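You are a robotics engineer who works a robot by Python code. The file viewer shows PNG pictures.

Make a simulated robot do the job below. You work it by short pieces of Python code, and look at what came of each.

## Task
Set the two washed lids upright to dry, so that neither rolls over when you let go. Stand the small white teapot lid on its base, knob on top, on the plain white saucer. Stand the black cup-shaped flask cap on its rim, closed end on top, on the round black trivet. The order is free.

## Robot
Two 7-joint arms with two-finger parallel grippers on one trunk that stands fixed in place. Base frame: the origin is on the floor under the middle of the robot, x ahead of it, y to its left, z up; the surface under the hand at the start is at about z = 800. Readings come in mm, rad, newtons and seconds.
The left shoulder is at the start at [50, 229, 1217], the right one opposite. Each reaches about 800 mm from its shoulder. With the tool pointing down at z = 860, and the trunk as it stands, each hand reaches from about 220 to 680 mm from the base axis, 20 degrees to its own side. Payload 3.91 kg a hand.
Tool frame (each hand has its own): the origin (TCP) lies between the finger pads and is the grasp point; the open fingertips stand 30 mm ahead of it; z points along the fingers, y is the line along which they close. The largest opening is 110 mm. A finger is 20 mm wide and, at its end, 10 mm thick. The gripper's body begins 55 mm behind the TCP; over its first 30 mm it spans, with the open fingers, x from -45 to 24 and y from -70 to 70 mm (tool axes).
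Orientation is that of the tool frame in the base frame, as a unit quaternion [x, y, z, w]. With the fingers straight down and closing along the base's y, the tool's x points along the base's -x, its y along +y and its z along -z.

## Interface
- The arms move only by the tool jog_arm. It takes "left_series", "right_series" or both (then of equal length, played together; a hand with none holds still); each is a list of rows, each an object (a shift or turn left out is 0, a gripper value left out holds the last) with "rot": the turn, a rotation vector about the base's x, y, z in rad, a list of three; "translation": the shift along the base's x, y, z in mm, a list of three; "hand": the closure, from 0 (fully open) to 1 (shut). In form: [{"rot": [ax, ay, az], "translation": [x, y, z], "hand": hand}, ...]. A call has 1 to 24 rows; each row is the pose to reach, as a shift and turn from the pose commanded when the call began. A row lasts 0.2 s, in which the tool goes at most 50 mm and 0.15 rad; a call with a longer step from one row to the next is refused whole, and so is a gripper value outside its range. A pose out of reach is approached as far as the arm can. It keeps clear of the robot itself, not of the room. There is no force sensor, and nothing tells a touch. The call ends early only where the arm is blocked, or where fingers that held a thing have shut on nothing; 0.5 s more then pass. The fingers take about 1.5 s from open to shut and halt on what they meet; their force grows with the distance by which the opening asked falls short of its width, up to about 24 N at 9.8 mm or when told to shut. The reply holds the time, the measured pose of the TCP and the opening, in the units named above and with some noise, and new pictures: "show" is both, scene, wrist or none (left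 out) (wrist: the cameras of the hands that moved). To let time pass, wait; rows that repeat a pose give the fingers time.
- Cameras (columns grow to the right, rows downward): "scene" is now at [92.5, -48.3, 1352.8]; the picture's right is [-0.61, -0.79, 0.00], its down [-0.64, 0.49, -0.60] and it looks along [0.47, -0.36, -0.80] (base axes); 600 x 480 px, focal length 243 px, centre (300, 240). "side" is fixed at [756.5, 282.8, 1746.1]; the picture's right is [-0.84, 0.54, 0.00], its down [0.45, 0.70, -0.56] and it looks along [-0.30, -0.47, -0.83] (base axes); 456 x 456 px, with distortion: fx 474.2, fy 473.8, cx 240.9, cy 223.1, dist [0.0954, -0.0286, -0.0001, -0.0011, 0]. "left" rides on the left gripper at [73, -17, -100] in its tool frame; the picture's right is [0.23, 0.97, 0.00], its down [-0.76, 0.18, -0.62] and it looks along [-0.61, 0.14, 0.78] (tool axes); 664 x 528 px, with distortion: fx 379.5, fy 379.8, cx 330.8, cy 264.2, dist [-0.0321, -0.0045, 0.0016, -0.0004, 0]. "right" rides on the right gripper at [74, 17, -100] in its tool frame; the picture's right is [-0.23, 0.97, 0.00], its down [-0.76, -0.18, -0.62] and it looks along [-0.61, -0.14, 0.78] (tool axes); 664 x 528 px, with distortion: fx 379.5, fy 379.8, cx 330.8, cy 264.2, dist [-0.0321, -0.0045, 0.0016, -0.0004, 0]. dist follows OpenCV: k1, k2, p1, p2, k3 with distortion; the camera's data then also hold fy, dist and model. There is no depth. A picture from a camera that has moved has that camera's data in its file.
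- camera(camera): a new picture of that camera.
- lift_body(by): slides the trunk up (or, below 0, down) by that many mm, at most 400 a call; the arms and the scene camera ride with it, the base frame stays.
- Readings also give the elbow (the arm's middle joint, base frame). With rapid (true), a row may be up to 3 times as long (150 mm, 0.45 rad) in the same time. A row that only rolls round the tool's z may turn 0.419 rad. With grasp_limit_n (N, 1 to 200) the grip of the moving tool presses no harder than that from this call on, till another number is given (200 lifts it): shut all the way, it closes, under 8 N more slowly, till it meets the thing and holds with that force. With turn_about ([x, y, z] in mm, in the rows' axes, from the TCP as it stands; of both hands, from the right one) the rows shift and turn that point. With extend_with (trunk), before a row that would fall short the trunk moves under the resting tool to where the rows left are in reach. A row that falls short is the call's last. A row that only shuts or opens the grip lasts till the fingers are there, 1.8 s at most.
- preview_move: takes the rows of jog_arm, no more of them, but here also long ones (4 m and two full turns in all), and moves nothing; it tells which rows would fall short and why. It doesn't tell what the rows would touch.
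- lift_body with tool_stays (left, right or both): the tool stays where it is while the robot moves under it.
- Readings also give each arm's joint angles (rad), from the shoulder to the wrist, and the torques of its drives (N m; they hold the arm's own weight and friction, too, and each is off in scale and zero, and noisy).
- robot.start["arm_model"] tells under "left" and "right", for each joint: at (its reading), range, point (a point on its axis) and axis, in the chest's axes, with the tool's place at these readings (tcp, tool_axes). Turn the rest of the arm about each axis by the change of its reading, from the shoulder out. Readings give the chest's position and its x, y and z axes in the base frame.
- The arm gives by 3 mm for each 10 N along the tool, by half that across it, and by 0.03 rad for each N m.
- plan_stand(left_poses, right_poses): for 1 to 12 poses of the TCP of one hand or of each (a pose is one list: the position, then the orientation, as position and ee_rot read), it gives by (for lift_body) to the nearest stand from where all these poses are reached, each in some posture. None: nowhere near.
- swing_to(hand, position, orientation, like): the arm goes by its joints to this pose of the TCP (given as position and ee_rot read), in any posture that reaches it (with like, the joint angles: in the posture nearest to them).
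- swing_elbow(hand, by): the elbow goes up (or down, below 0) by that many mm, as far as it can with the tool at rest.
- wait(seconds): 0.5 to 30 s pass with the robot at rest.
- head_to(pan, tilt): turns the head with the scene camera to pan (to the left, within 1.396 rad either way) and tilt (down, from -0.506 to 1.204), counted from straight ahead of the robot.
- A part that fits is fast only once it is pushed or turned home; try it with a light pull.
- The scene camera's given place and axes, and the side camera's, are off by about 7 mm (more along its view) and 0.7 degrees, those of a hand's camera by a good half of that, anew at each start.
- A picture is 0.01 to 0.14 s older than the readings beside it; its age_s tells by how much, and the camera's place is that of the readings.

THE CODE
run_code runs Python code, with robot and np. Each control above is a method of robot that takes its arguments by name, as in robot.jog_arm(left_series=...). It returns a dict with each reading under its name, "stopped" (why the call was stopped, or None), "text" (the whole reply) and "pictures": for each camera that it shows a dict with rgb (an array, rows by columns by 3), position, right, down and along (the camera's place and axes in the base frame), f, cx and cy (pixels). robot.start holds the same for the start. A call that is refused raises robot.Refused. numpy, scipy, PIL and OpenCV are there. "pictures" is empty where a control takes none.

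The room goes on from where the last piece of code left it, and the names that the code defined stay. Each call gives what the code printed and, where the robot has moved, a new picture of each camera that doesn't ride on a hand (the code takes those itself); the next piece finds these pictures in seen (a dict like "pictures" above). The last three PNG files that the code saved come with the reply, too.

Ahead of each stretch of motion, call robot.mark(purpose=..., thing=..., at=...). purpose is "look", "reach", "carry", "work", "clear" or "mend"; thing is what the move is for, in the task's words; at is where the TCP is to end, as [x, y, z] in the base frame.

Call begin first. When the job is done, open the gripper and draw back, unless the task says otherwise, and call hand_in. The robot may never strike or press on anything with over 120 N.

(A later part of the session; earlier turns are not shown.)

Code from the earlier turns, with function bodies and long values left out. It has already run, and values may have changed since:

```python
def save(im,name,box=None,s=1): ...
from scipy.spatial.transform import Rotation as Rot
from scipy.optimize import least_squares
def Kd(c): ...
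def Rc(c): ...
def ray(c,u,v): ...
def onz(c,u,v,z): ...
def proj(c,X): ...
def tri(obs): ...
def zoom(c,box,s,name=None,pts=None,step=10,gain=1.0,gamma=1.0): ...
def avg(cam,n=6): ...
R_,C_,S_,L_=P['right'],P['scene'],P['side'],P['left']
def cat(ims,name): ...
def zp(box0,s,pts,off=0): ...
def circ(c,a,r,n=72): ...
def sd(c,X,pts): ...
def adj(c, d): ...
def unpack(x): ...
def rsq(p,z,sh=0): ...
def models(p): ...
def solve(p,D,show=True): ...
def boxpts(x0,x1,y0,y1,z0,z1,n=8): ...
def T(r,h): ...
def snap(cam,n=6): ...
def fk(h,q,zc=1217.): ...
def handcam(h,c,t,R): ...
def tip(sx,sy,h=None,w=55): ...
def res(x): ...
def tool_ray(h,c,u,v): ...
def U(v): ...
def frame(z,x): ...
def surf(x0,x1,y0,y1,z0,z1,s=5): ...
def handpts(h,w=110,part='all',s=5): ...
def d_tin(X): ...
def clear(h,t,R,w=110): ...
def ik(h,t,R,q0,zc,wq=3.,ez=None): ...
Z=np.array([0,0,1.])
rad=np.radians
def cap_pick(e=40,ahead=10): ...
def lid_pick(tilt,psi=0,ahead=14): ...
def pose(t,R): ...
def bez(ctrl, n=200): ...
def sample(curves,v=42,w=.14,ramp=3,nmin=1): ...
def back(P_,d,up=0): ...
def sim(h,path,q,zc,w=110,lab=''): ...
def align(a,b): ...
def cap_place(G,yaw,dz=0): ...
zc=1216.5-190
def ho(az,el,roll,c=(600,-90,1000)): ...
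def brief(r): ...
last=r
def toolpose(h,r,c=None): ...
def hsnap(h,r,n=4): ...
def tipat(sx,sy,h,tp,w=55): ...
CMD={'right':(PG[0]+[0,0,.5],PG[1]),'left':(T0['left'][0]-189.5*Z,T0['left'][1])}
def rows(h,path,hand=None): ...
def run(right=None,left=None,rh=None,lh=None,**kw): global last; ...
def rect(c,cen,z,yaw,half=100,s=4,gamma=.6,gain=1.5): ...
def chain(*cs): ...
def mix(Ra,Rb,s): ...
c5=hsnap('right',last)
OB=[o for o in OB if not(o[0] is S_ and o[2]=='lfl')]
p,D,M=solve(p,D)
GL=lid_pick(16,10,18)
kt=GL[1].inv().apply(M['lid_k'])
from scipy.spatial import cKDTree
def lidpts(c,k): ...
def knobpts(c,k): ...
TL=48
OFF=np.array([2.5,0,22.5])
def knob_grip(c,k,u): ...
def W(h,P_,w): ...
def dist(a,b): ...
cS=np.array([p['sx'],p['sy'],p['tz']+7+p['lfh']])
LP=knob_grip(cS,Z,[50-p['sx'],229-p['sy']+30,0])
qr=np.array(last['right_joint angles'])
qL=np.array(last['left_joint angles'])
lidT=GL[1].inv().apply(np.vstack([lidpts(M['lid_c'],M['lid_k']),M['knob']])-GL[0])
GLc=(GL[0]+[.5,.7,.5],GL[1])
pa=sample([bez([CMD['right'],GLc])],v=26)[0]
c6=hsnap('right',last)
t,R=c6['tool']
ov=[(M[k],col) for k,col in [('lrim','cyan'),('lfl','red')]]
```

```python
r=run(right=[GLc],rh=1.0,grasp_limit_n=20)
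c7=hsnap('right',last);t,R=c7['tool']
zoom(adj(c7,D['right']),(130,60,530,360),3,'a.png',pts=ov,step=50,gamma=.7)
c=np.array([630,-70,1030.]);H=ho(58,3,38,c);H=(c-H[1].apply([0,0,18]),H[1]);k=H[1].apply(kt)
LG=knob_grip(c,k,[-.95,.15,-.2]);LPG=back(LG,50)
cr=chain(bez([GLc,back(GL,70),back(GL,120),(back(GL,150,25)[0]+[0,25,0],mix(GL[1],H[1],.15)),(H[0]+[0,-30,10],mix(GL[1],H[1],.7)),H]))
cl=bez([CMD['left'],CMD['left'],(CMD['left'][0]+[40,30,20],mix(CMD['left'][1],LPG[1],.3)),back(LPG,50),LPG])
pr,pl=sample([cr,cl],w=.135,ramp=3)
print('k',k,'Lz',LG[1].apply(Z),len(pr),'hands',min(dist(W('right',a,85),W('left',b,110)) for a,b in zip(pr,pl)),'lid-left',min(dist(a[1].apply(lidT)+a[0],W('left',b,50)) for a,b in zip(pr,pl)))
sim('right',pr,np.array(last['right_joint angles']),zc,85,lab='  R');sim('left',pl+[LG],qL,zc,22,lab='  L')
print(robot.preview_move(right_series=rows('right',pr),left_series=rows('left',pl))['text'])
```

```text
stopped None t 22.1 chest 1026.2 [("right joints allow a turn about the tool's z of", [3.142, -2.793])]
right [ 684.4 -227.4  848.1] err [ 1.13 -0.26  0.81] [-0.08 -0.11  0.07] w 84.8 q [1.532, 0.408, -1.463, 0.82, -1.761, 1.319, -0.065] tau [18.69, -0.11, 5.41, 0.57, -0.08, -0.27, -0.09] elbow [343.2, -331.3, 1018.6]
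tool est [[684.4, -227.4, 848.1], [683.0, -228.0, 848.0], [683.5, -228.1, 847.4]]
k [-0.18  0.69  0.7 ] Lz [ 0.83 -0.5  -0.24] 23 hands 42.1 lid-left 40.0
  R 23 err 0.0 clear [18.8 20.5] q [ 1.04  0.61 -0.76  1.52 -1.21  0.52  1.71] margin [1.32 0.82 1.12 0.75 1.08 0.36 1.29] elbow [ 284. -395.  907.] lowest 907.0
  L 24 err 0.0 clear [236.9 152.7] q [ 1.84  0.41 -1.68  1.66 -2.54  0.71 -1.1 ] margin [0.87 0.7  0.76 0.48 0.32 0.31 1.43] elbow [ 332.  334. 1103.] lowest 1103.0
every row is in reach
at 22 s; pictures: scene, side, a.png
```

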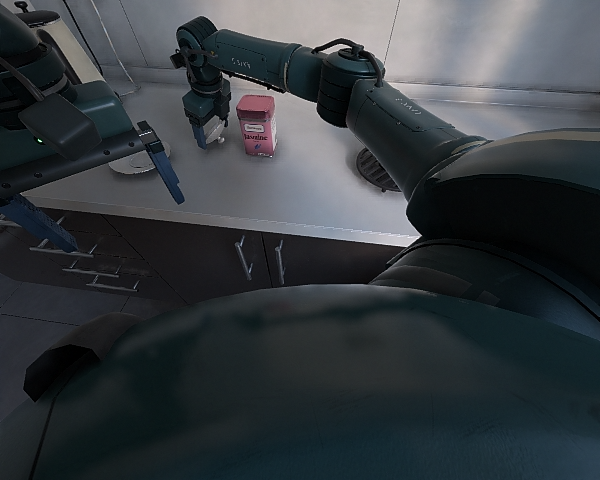

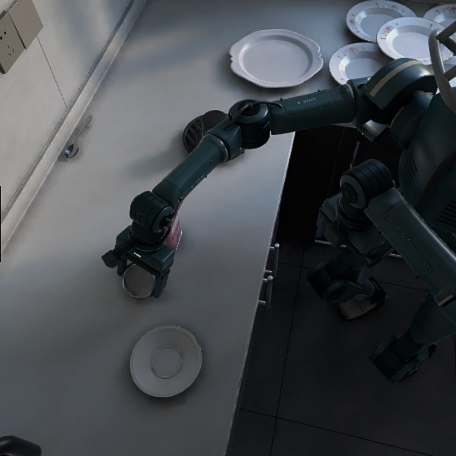

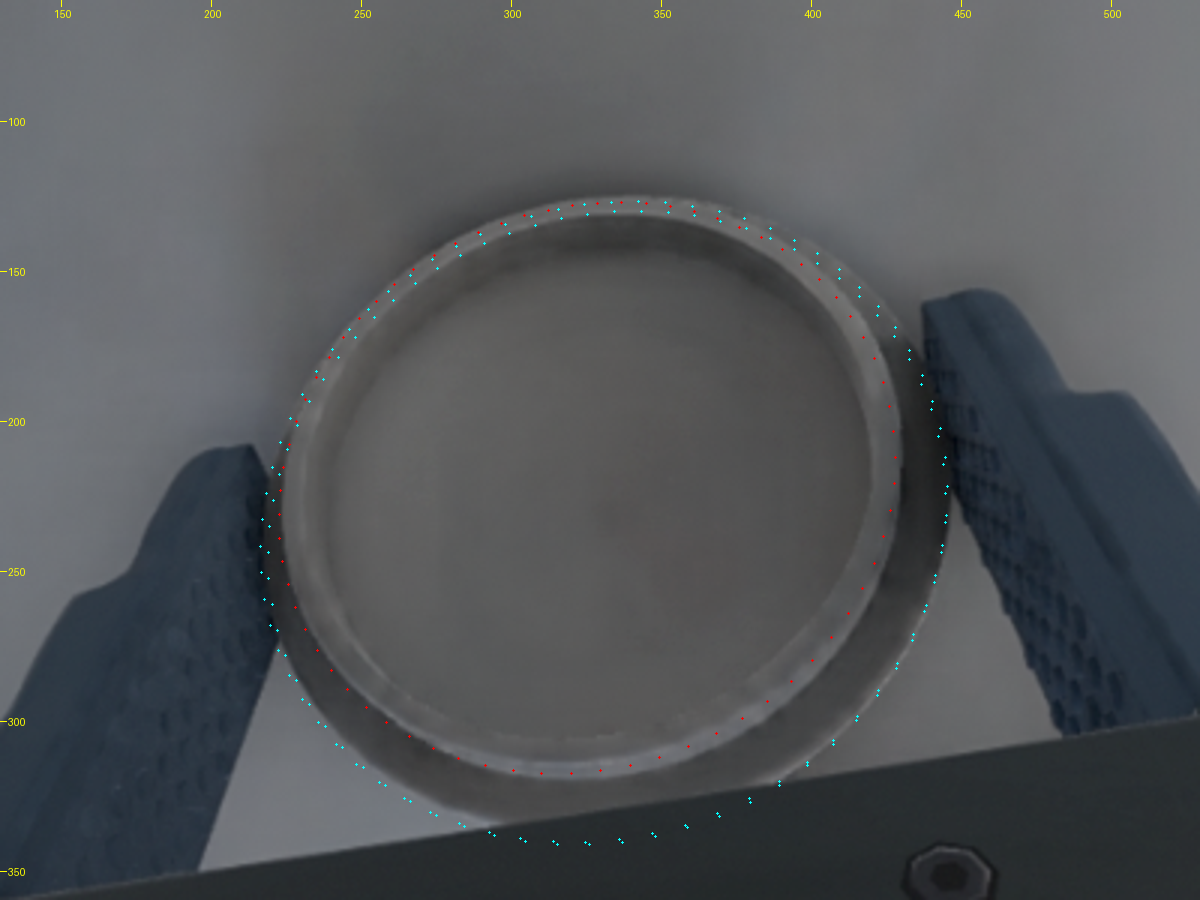

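```python
robot.mark(purpose='carry',thing='small white teapot lid',at=H[0].round(1).tolist())
RU=back(GL,55)
r=run(right=sample([bez([GLc,RU])],v=28,ramp=2)[0])
c8=hsnap('right',last);t,R=c8['tool']
t7,R7=c7['tool']
ov=[(R.apply(R7.inv().apply(M[k]-t7))+t,col) for k,col in [('lrim','cyan'),('lfl','red')]]
zoom(adj(c8,D['right']),(130,60,530,360),3,'a.png',pts=ov,step=50,gamma=.7)
```

```text
stopped None t 23.3 chest 1026.2 [("right joints allow a turn about the tool's z of", [2.967, -2.967])]
right [ 664.6 -227.7  897.6] err [-1.5   1.67 -1.58] [-0.08 -0.11  0.07] w 84.8 q [1.609, 0.478, -1.445, 0.962, -1.744, 1.419, -0.002] tau [18.86, -0.54, 5.5, 0.13, -0.13, -0.26, -0.05] elbow [334.6, -353.8, 1040.2]
tool est [[664.6, -227.7, 897.6], [664.5, -227.7, 899.5], [664.9, -228.3, 898.7]]
at 23 s; pictures: scene, side, a.png
```

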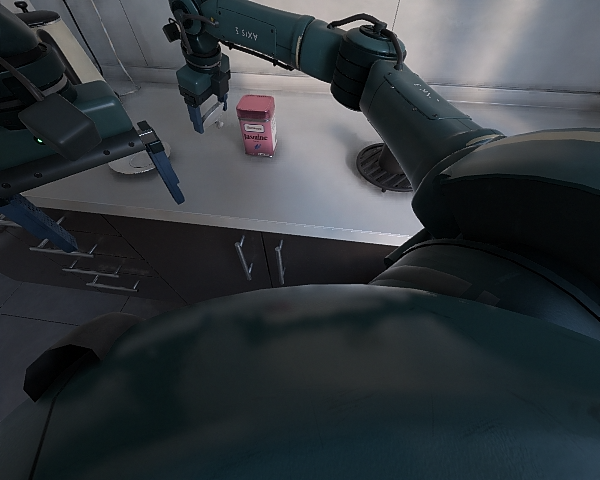

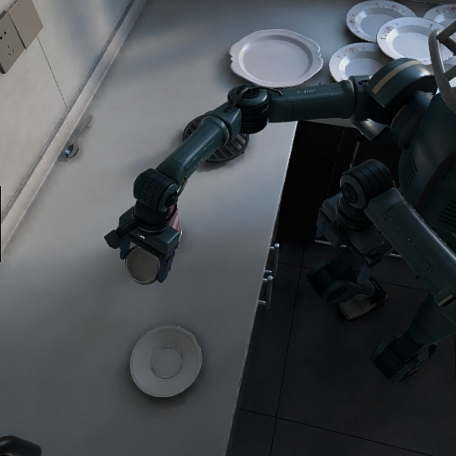

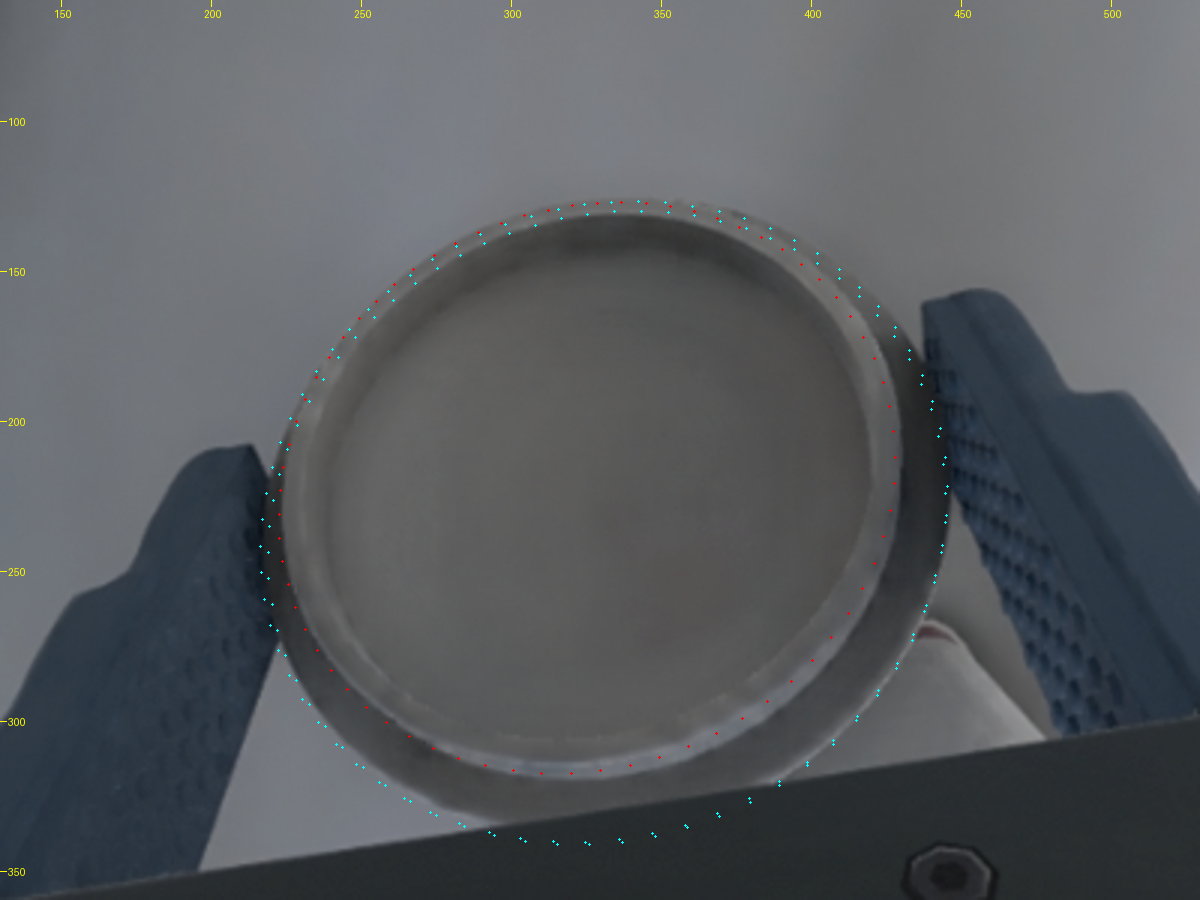

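```python
cr=bez([RU,back(GL,115),(back(GL,145,20)[0]+[0,25,0],mix(GL[1],H[1],.2)),(H[0]+[0,-30,10],mix(GL[1],H[1],.7)),H])
cl=bez([CMD['left'],CMD['left'],(CMD['left'][0]+[40,30,20],mix(CMD['left'][1],LPG[1],.3)),back(LPG,50),LPG])
pr,pl=sample([cr,cl],w=.135,ramp=3)
print(len(pr),min(clear('right',*x,85)['tin'] for x in pr),min(dist(W('right',a,85),W('left',b,110)) for a,b in zip(pr,pl)))
pv=robot.preview_move(right_series=rows('right',pr),left_series=rows('left',pl))['text'];print(pv)
if pv.startswith('every'):
    robot.mark(purpose='carry',thing='small white teapot lid',at=H[0].round(1).tolist())
    r=run(right=pr,left=pl,lh=np.linspace(0,.55,len(pl)))
    c9=hsnap('right',last);l9=hsnap('left',last,6);s9=avg('scene',4);d9=avg('side',4)
    t,R=c9['tool']
    ov=[(R.apply(R7.inv().apply(M[k]-t7))+t,col) for k,col in [('lrim','cyan'),('lfl','red'),('knob','yellow')]]
    zoom(adj(c9,D['right']),(130,60,530,360),3,'a.png',pts=ov[:2],step=50,gamma=.7)
    zoom(adj(l9,D['left']),(130,0,530,300),3,'b.png',pts=ov,step=50,gamma=.8)
```

```text
21 33.9 42.1
every row is in reach
stopped None t 28.1 chest 1026.7 [("left joints allow a turn about the tool's z of", [2.793, -5.236]), ("right joints allow a turn about the tool's z of", [2.967, -4.712])]
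right [ 620.2  -86.  1028.4] err [-0.27 -0.76 -0.66] [-0.27 -0.01  0.19] w 84.8 q [1.136, 0.677, -0.929, 1.518, -1.016, 0.433, 1.613] tau [15.98, 1.34, 7.41, 2.49, 0.42, -0.58, -0.04] elbow [284.0, -411.2, 933.8]
left [ 565.9  -12.5 1068.4] err [-0.11  0.4  -0.12] [ 0.12 -0.07  0.12] w 49.2 q [1.667, 0.522, -1.401, 1.859, -2.531, 0.911, -1.283] tau [12.4, 1.48, 6.75, -1.37, -0.5, -0.55, -0.04] elbow [328.1, 367.7, 1055.3]
tool est [[620.2, -86.0, 1028.4], [619.2, -85.1, 1028.0], [620.2, -85.8, 1027.5]]
tool est [[565.9, -12.5, 1068.4], [566.3, -14.4, 1067.1], [566.5, -12.6, 1069.4]]
at 28 s; pictures: scene, side, a.png, b.png
```

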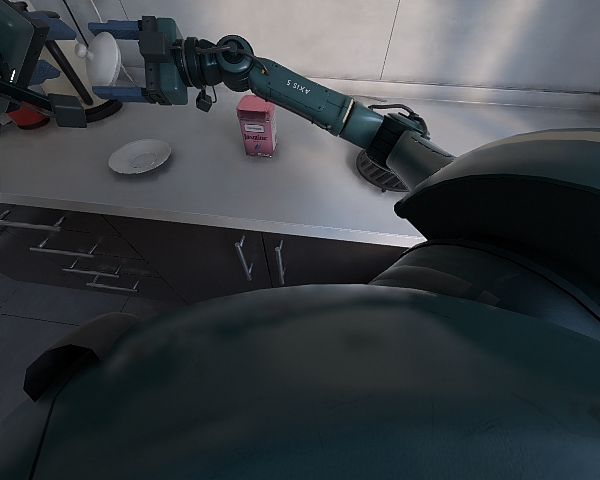

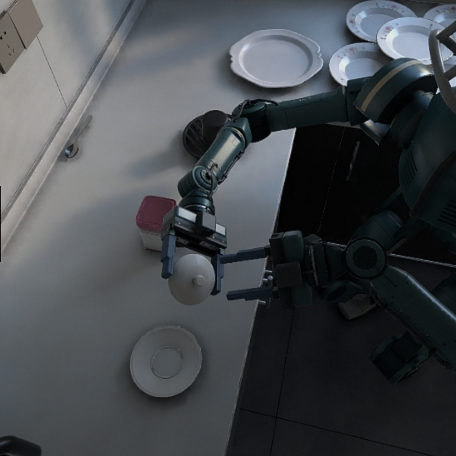

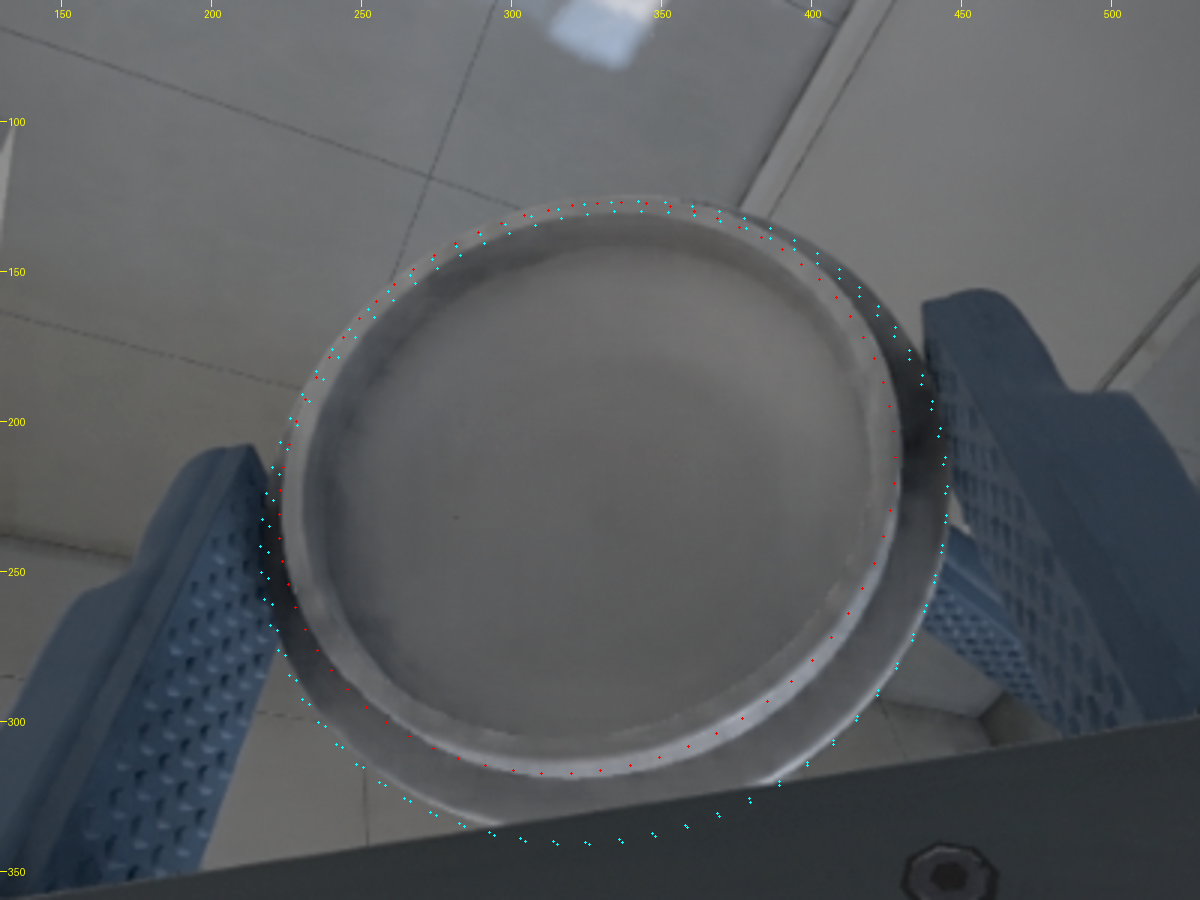

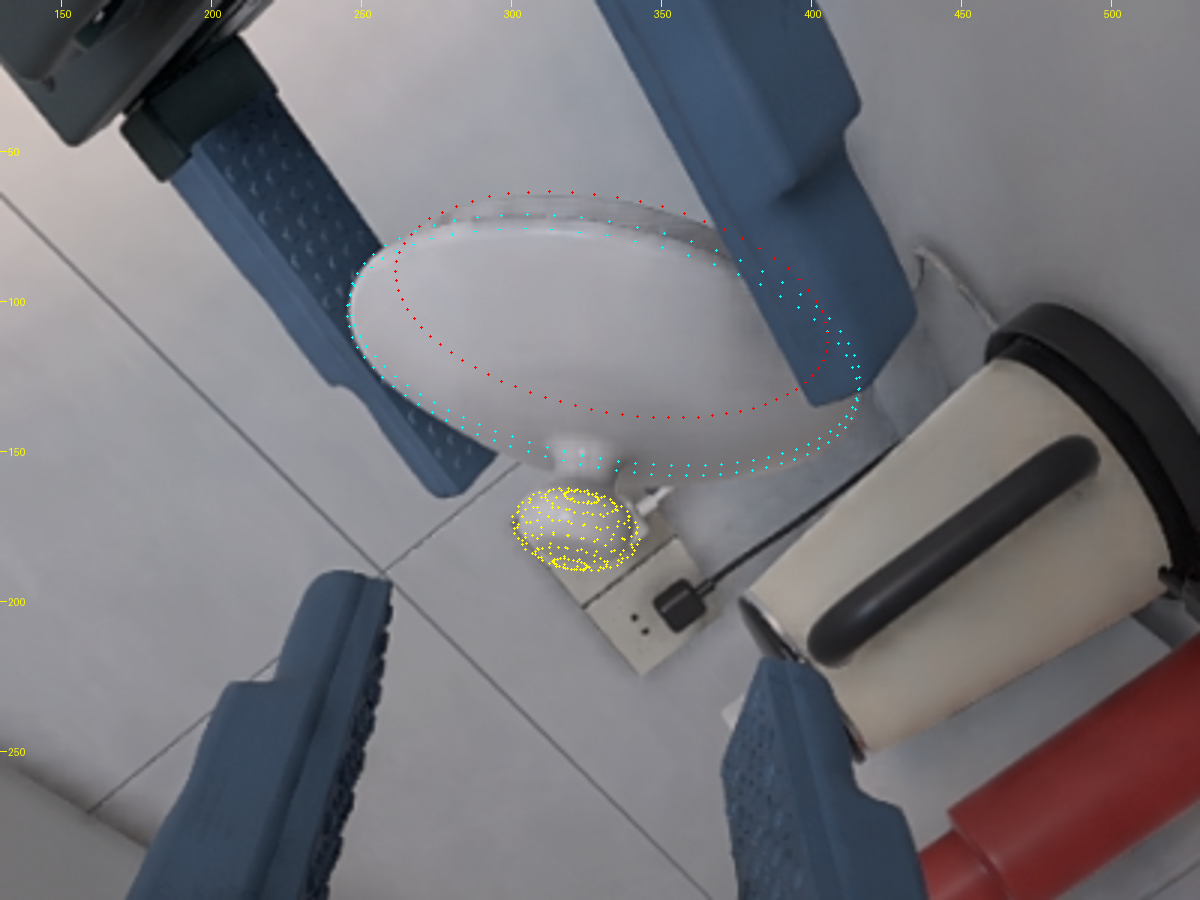

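```python
zoom(l9,(235,50,425,205),7,'a.png',step=20,gamma=1.3,gain=1.3)
cat([zoom(adj(s9,D['scene']),(30,15,135,105),8,pts=ov),zoom(adj(d9,D['side']),(160,235,250,320),9,pts=ov,gain=1.6)],'b.png')
```

```text
at 28 s; pictures: a.png, b.png
```

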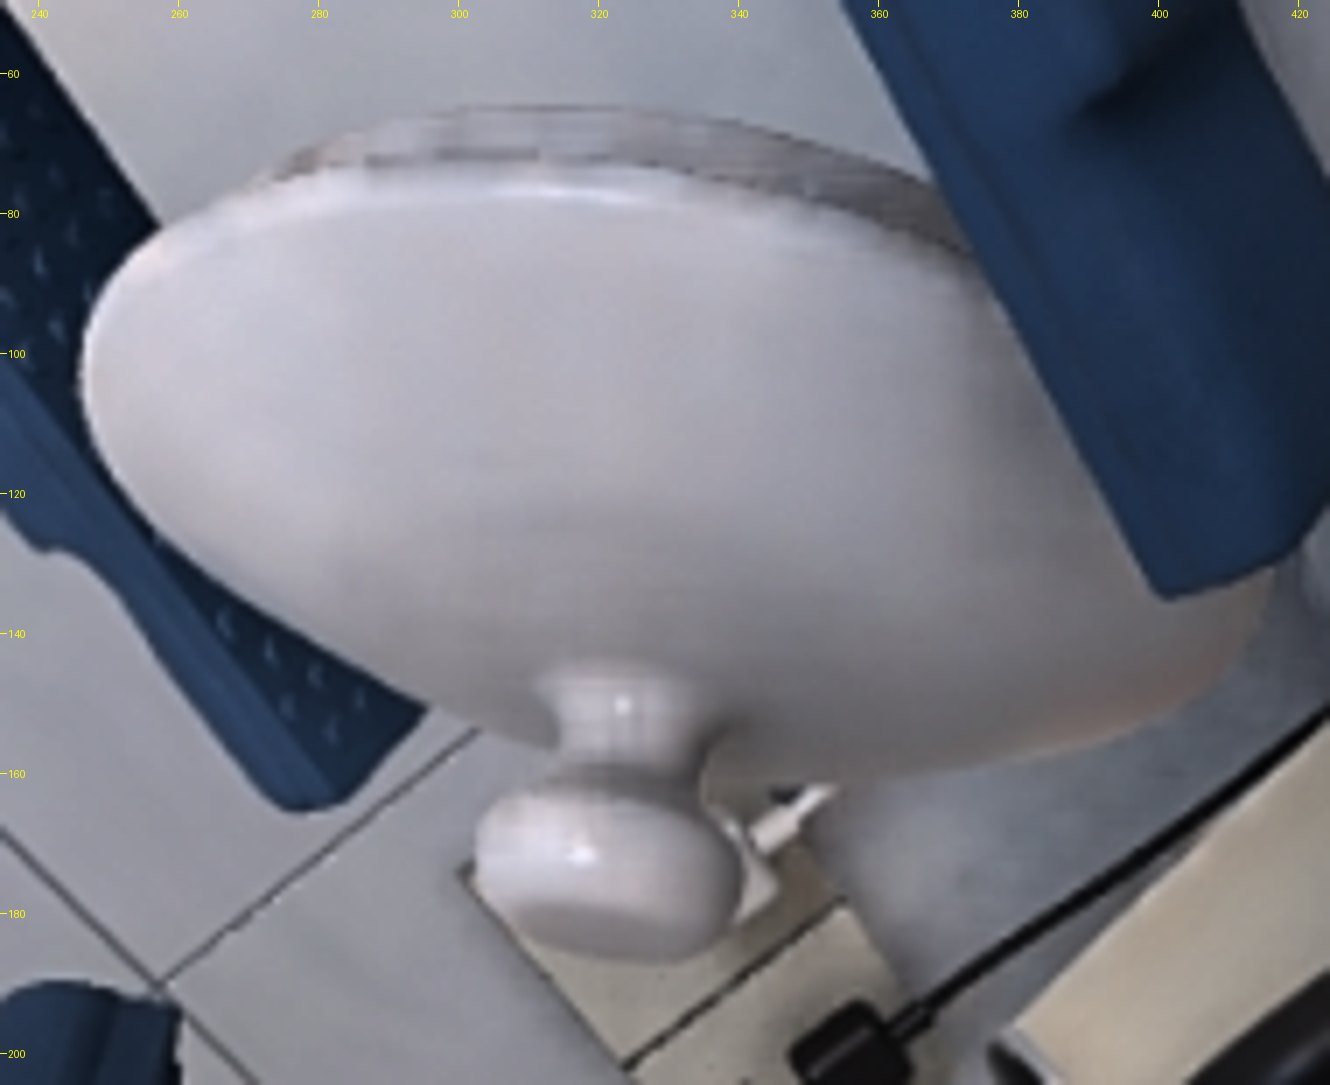

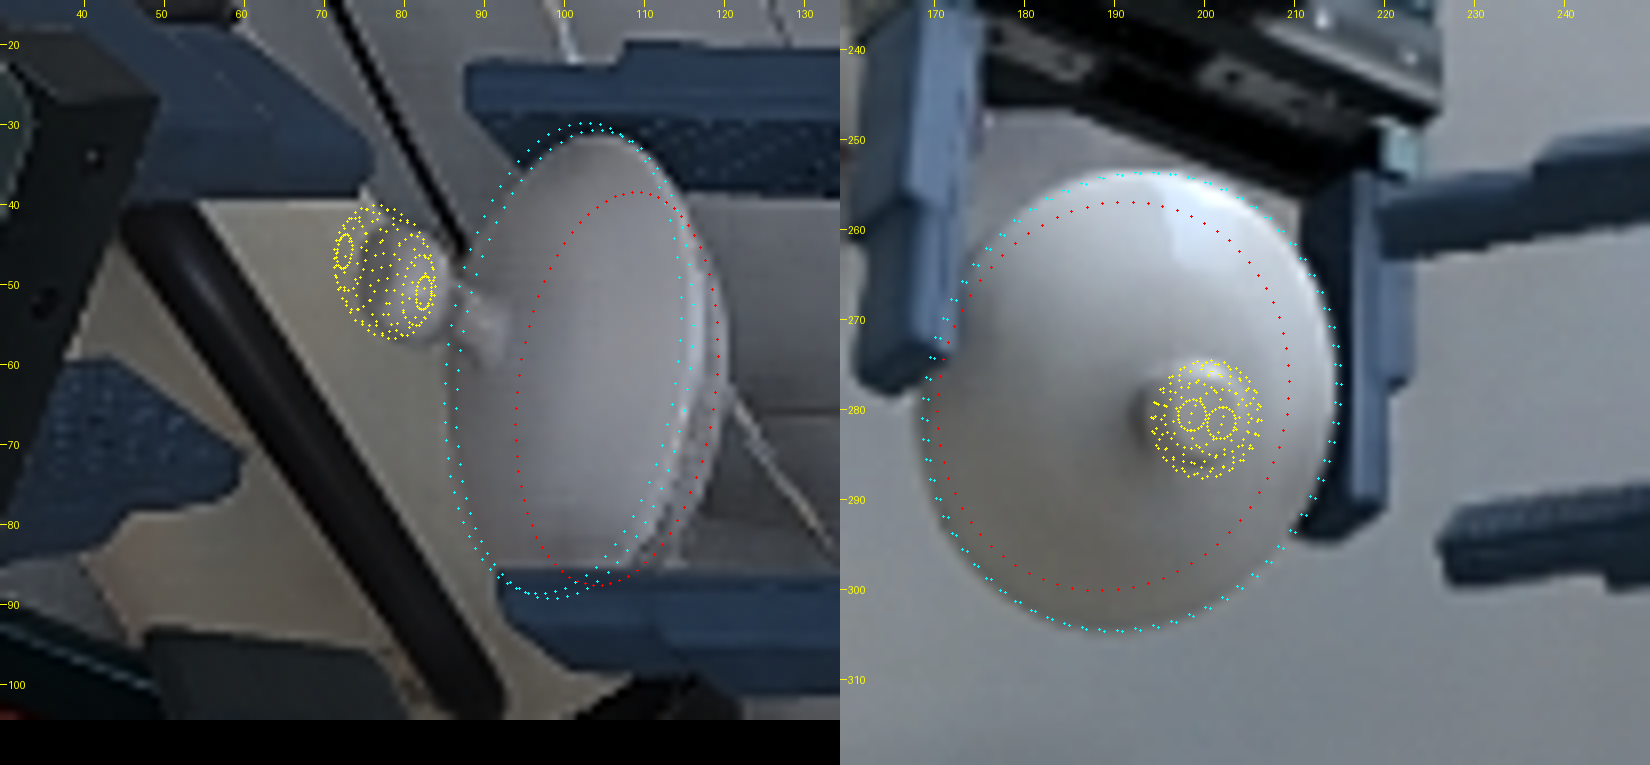

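```python
def lidmodel(c,k,q):
    m={}
    m['lrim']=np.vstack([circ(c+k*a,k,q['lR']-b) for a,b in((-1.3,.6),(0,0),(1.3,.6))])
    m['lfl']=circ(c-k*q['lfh'],k,q['lfr'])
    m['ltop']=np.vstack([m['lrim']]+[circ(c+k*(1+q['ldh']*(1-a*a)),k,q['lR']*a) for a in(.2,.3,.4,.5,.6,.7,.8,.9)])
    m['knob']=np.vstack([circ(c+k*(q['lkh']+4*np.sin(a)),k,q['lkr']-4+4*np.cos(a),36) for a in np.linspace(-1.5,1.5,9)])
    return m
O9=[(adj(l9,D['left']),'ltop',zp((235,50),7,[(80,380),(95,300),(150,240),(250,190),(400,164),(540,158),(700,173),(850,207),(965,257),(1274,580),(1240,660),(1150,718),(1000,760),(850,780),(500,738),(400,692),(280,624),(170,545),(105,460)]),.6),
 (adj(l9,D['left']),'lfl',zp((235,50),7,[(330,137),(440,110),(570,103),(700,115),(830,147),(930,186)]),.6),
 (adj(l9,D['left']),'knob',zp((235,50),7,[(475,850),(488,812),(490,905),(550,947),(640,964),(700,955),(735,915),(742,870),(722,828)]),.6),
 (adj(c9,D['right']),'lfl',zp((130,60),3,[(283,500),(320,368),(400,272),(510,215),(630,195),(740,214),(840,290),(770,703),(680,753),(570,770),(460,748),(360,682)]),2),
 (adj(c9,D['right']),'lrim',zp((130,60),3,[(850,270),(915,350),(951,470),(930,620),(870,715),(790,778),(480,820),(380,770),(300,680),(265,560)]),2)]
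t,R=c9['tool'];c0=R.apply(R7.inv().apply(M['lid_c']-t7))+t;k0=R.apply(R7.inv().apply(M['lid_k']))
def fitlid(O,c0,k0,q0,free=()):
    def un(x):
        q=dict(q0);q.update({n:q0[n]+v for n,v in zip(free,x[6:])});return c0+x[:3],U(k0+x[3:6]),q
    def f(x):
        m=lidmodel(*un(x));return np.concatenate([sd(c,m[s],pts)/sg for c,s,pts,sg in O]+[[100*x[3:6]@k0],x[6:]/1.])
    s=least_squares(f,np.zeros(6+len(free)),diff_step=None,x_scale='jac');c,k,q=un(s.x)
    print('shift',c-c0,'k',k,np.degrees(np.arccos(k@k0)).round(1),{n:round(q[n],1) for n in free},'rms',np.sqrt(np.mean(s.fun**2)).round(2));return c,k,q
cH,kH,q_=fitlid(O9,c0,k0,p,('lfh','ldh','lkh','lkr','lfr'));p.update(q_)
OFF=np.array([2.5,0,22.8]);LG=knob_grip(cH,kH,[-.95,.15,-.2])
print(LG[0],'dome',dist(lidpts(cH,kH),W('left',LG,19)),dist(W('right',H,110),W('left',LG,50)),LPG[1].inv().apply(LG[0]-LPG[0]),l9['tool'][0]-LPG[0])
m=lidmodel(cH,kH,p)
zoom(adj(l9,D['left']),(235,50,425,205),6,'a.png',pts=[(m['lrim'],'cyan'),(m['lfl'],'red'),(m['knob'],'yellow')],step=20)
```

```text
shift [-0.32  0.47 -0.01] k [-0.18  0.69  0.7 ] 0.5 {'lfh': np.float64(8.3), 'ldh': np.float64(13.9), 'lkh': np.float64(26.8), 'lkr': np.float64(9.9), 'lfr': np.float64(36.4)} rms 0.97
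[ 606.67  -38.06 1056.11] dome 2.1 30.4 [ 0.69  0.15 49.39] [ 0.21 -0.27 -0.2 ]
at 28 s; pictures: a.png
```

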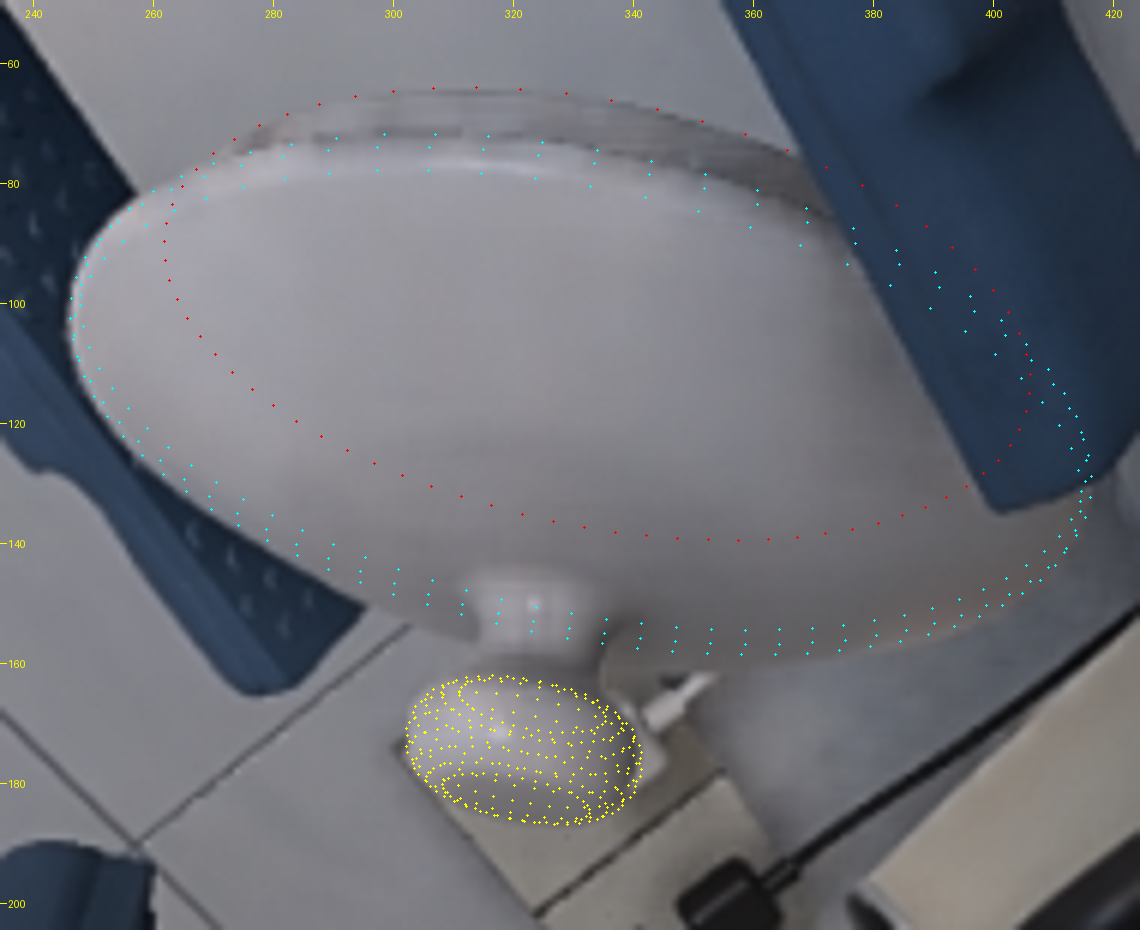

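```python
robot.mark(purpose='reach',thing='small white teapot lid',at=LG[0].round(1).tolist())
r=run(left=sample([bez([LPG,LG])],v=22,ramp=2)[0],lh=.67)
l10=hsnap('left',last,6);t,R=l10['tool'];print('knob in tool',R.inv().apply(cH+kH*p['lkh']-t))
pad=R.apply([[OFF[0],s*last['left_gripper_width']/2,OFF[2]] for s in(-1,0,1)])+t
zoom(adj(l10,D['left']),(205,65,455,275),5,'a.png',pts=[(m['lrim'],'cyan'),(m['lfl'],'red'),(m['knob'][::3],'yellow'),(pad,'lime')],step=20)
d10=avg('side',4);zoom(d10,(160,235,250,320),9,'b.png',gain=1.6)
```

```text
stopped None t 29.4 chest 1026.7 [("left joints allow a turn about the tool's z of", [2.793, -5.236])]
left [ 607.6  -37.5 1054.7] err [ 0.93  0.56 -1.41] [-0.3  -0.02  0.02] w 36.1 q [1.637, 0.408, -1.424, 1.662, -2.553, 0.822, -1.321] tau [14.15, 0.59, 6.74, -1.39, -0.46, -0.52, -0.17] elbow [345.2, 334.1, 1050.2]
tool est [[607.6, -37.5, 1054.7], [607.3, -39.0, 1055.2], [607.1, -37.9, 1054.5]]
knob in tool [ 1.88 -0.92 21.89]
at 29 s; pictures: scene, side, a.png, b.png
```

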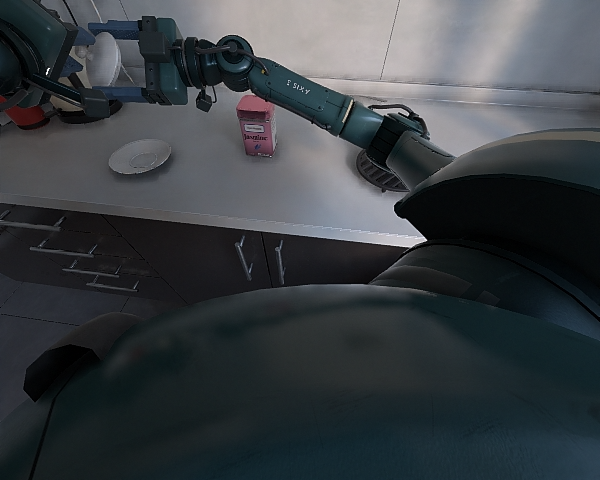

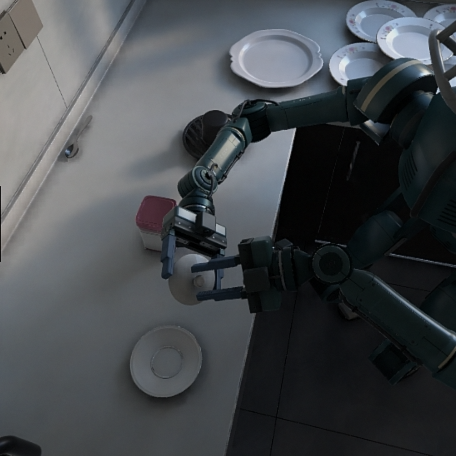

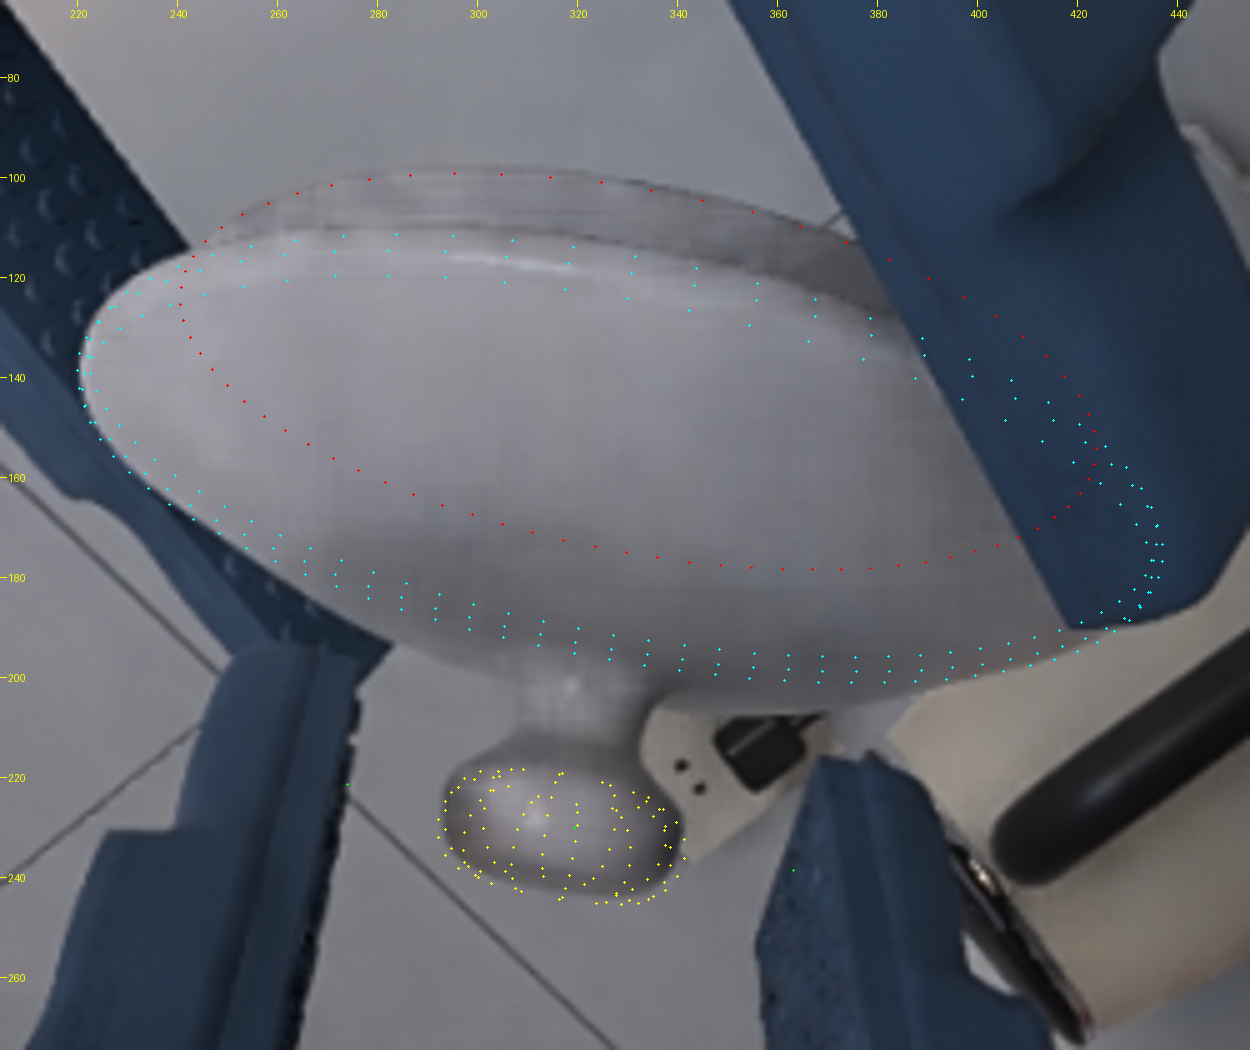

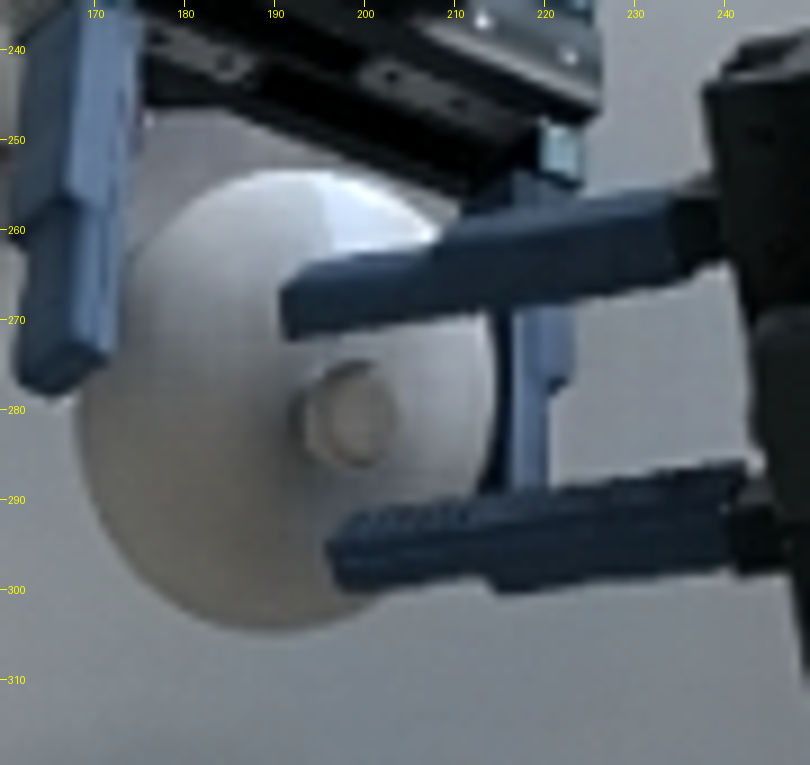

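```python
r=run(left=[LG],lh=1.0,grasp_limit_n=22)
l11=hsnap('left',last,4)
zoom(adj(l11,D['left']),(205,65,455,275),5,'a.png',pts=[(m['lrim'],'cyan'),(m['lfl'],'red'),(m['knob'][::3],'yellow')],step=20)
# right hand's way back
RB=back(H,85);RE=(np.array([505,-235,1040.]),Rot.from_rotvec(Z*rad(-12))*H[1])
for E in (back(H,110),RE):
    pa=sample([bez([H,back(H,70),E])],v=35)[0]
    print([dist(W('right',x,110),lidpts(cH,kH)) for x in [H]+pa],[clear('right',*x)['tin'].item() for x in pa],E[0]-E[1].apply([0,0,190]))
    sim('right',pa,np.array(last['right_joint angles']),zc)
```

```text
stopped None t 30.6 chest 1026.7 [("left joints allow a turn about the tool's z of", [2.793, -5.236])]
left [ 607.7  -37.7 1054.7] err [ 1.03  0.36 -1.41] [ 0.08  0.02 -0.18] w 18.7 q [1.641, 0.408, -1.426, 1.66, -2.545, 0.82, -1.33] tau [14.0, 1.19, 6.08, -1.67, -0.37, -0.38, -0.11] elbow [341.6, 334.9, 1048.0]
tool est [[607.7, -37.7, 1054.7], [607.5, -38.7, 1055.0], [607.2, -37.9, 1055.0]]
[11.7, 11.7, 14.5, 29.9, 51.5, 67.2, 75.4] [35.4, 24.7, 18.6, 13.4, 11.3, 11.4] [ 461.72 -339.31 1013.36]
 6 err 0.0 clear [ 11.3 112.9] q [ 0.89  0.94 -0.67  1.73 -0.88  0.54  1.53] margin [1.86 1.09 1.67 0.78 1.83 1.47 1.38] elbow [ 210. -472.  917.] lowest 917.0
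[11.7, 11.7, 15.4, 31.6, 57.6, 86.1, 111.4, 128.6, 137.3] [34.9, 25.3, 23.6, 25.6, 33.0, 43.9, 59.0, 68.0] [ 373.2  -371.49 1030.06]
 8 err 0.0 clear [ 23.6 117.9] q [ 0.51  1.17 -0.3   2.04 -1.18  0.38  1.92] margin [1.66 1.1  1.67 0.47 1.66 1.53 1.08] elbow [ 129. -512.  925.] lowest 908.0
at 31 s; pictures: scene, side, a.png
```

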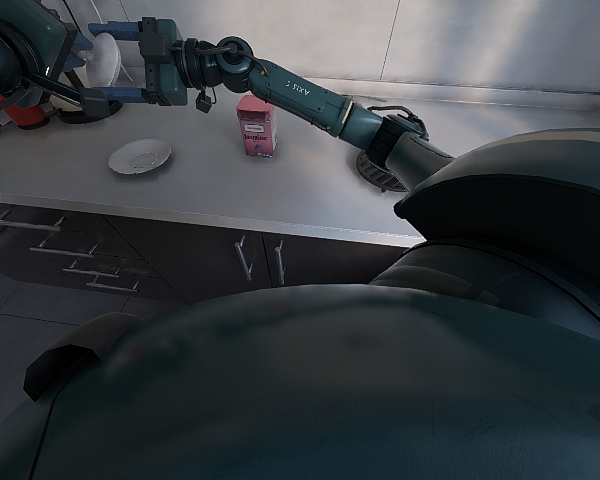

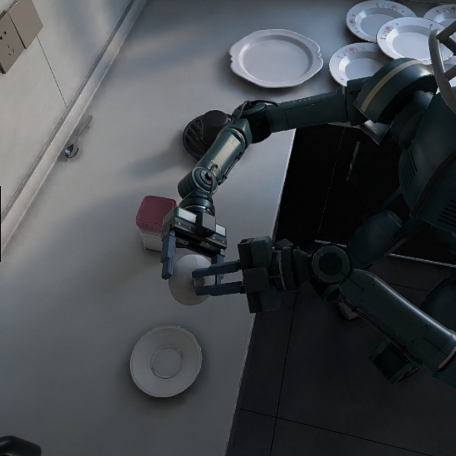

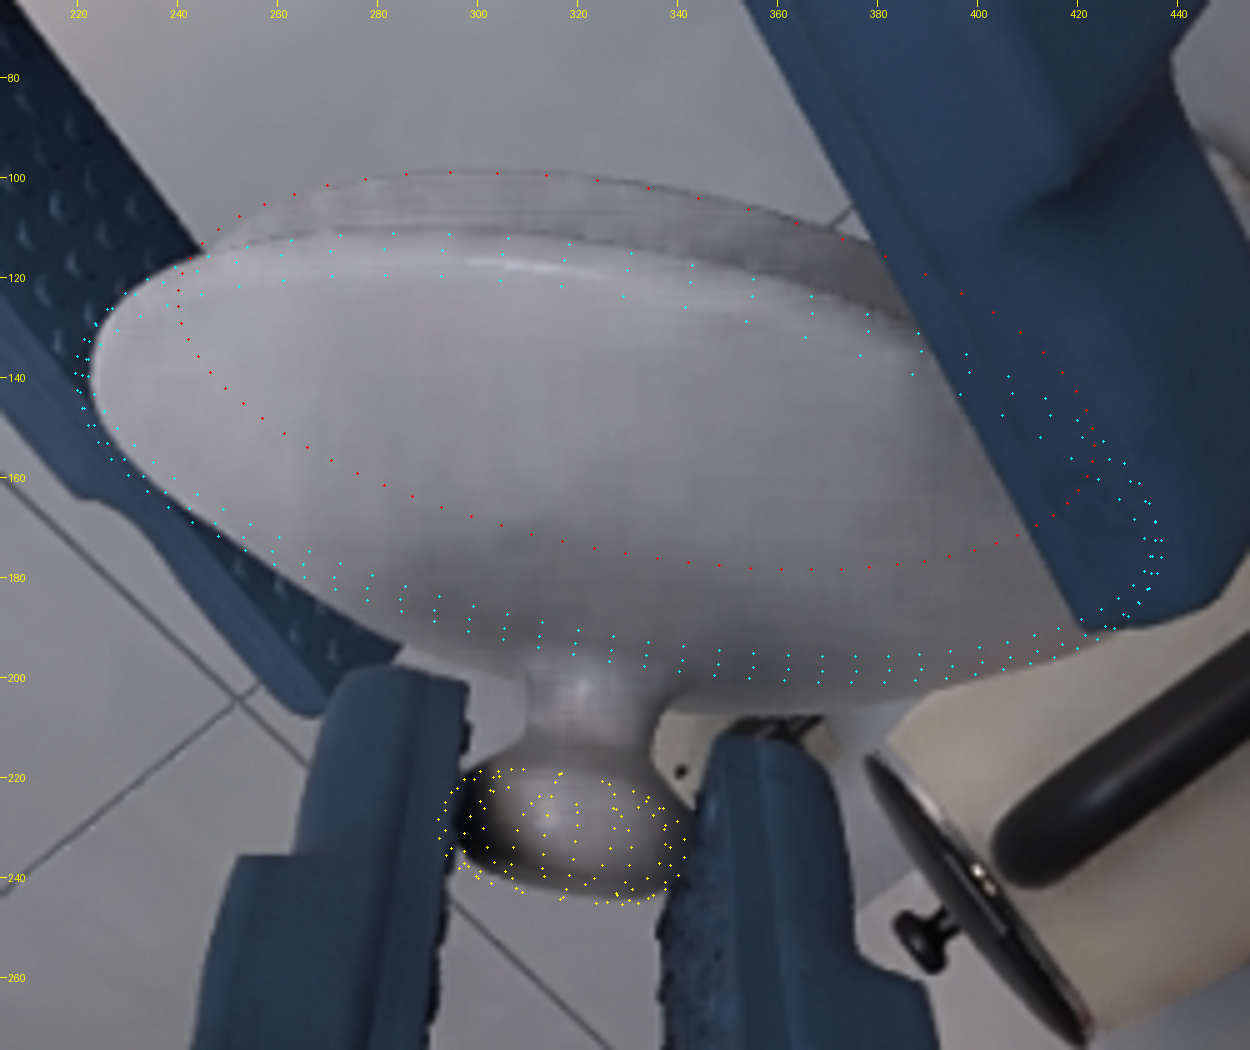

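```python
RE=(back(H,105,55)[0]+[-15,5,0],H[1])
pa=sample([bez([H,back(H,55,8),RE])],v=35)[0]
print([dist(W('right',x,110),lidpts(cH,kH)) for x in pa],[dist(W('right',x,110),W('left',LG,19)) for x in pa],[clear('right',*x)['tin'].item() for x in pa])
robot.mark(purpose='clear',thing='small white teapot lid',at=RE[0].round(1).tolist())
r=run(right=[H]+pa,rh=0.0)
print(r['left_gripper_width'])
l12=hsnap('left',last,6)
zoom(adj(l12,D['left']),(205,65,455,275),5,'a.png',pts=[(m['lrim'],'cyan'),(m['lfl'],'red'),(m['knob'][::3],'yellow')],step=20)
```

```text
[10.9, 10.8, 18.3, 33.4, 48.6, 60.1, 66.3] [35.1, 43.2, 53.4, 62.3, 60.0, 59.5, 60.6] [37.2, 30.6, 32.5, 40.4, 49.8, 59.0, 64.2]
stopped None t 33.1 chest 1026.7 [("right joints allow a turn about the tool's z of", [2.793, -4.887])]
right [ 549.5 -169.3 1078.8] err [-0.41 -0.13  0.24] [0.07 0.12 0.04] w 110.1 q [1.098, 1.004, -0.808, 1.785, -0.894, 0.489, 1.702] tau [11.88, 3.52, 6.88, 1.67, 0.43, -0.53, -0.08] elbow [215.4, -482.6, 958.0]
18.7
tool est [[607.7, -37.7, 1054.2], [607.5, -38.7, 1054.5], [607.3, -37.6, 1055.0]]
at 33 s; pictures: scene, side, a.png
```

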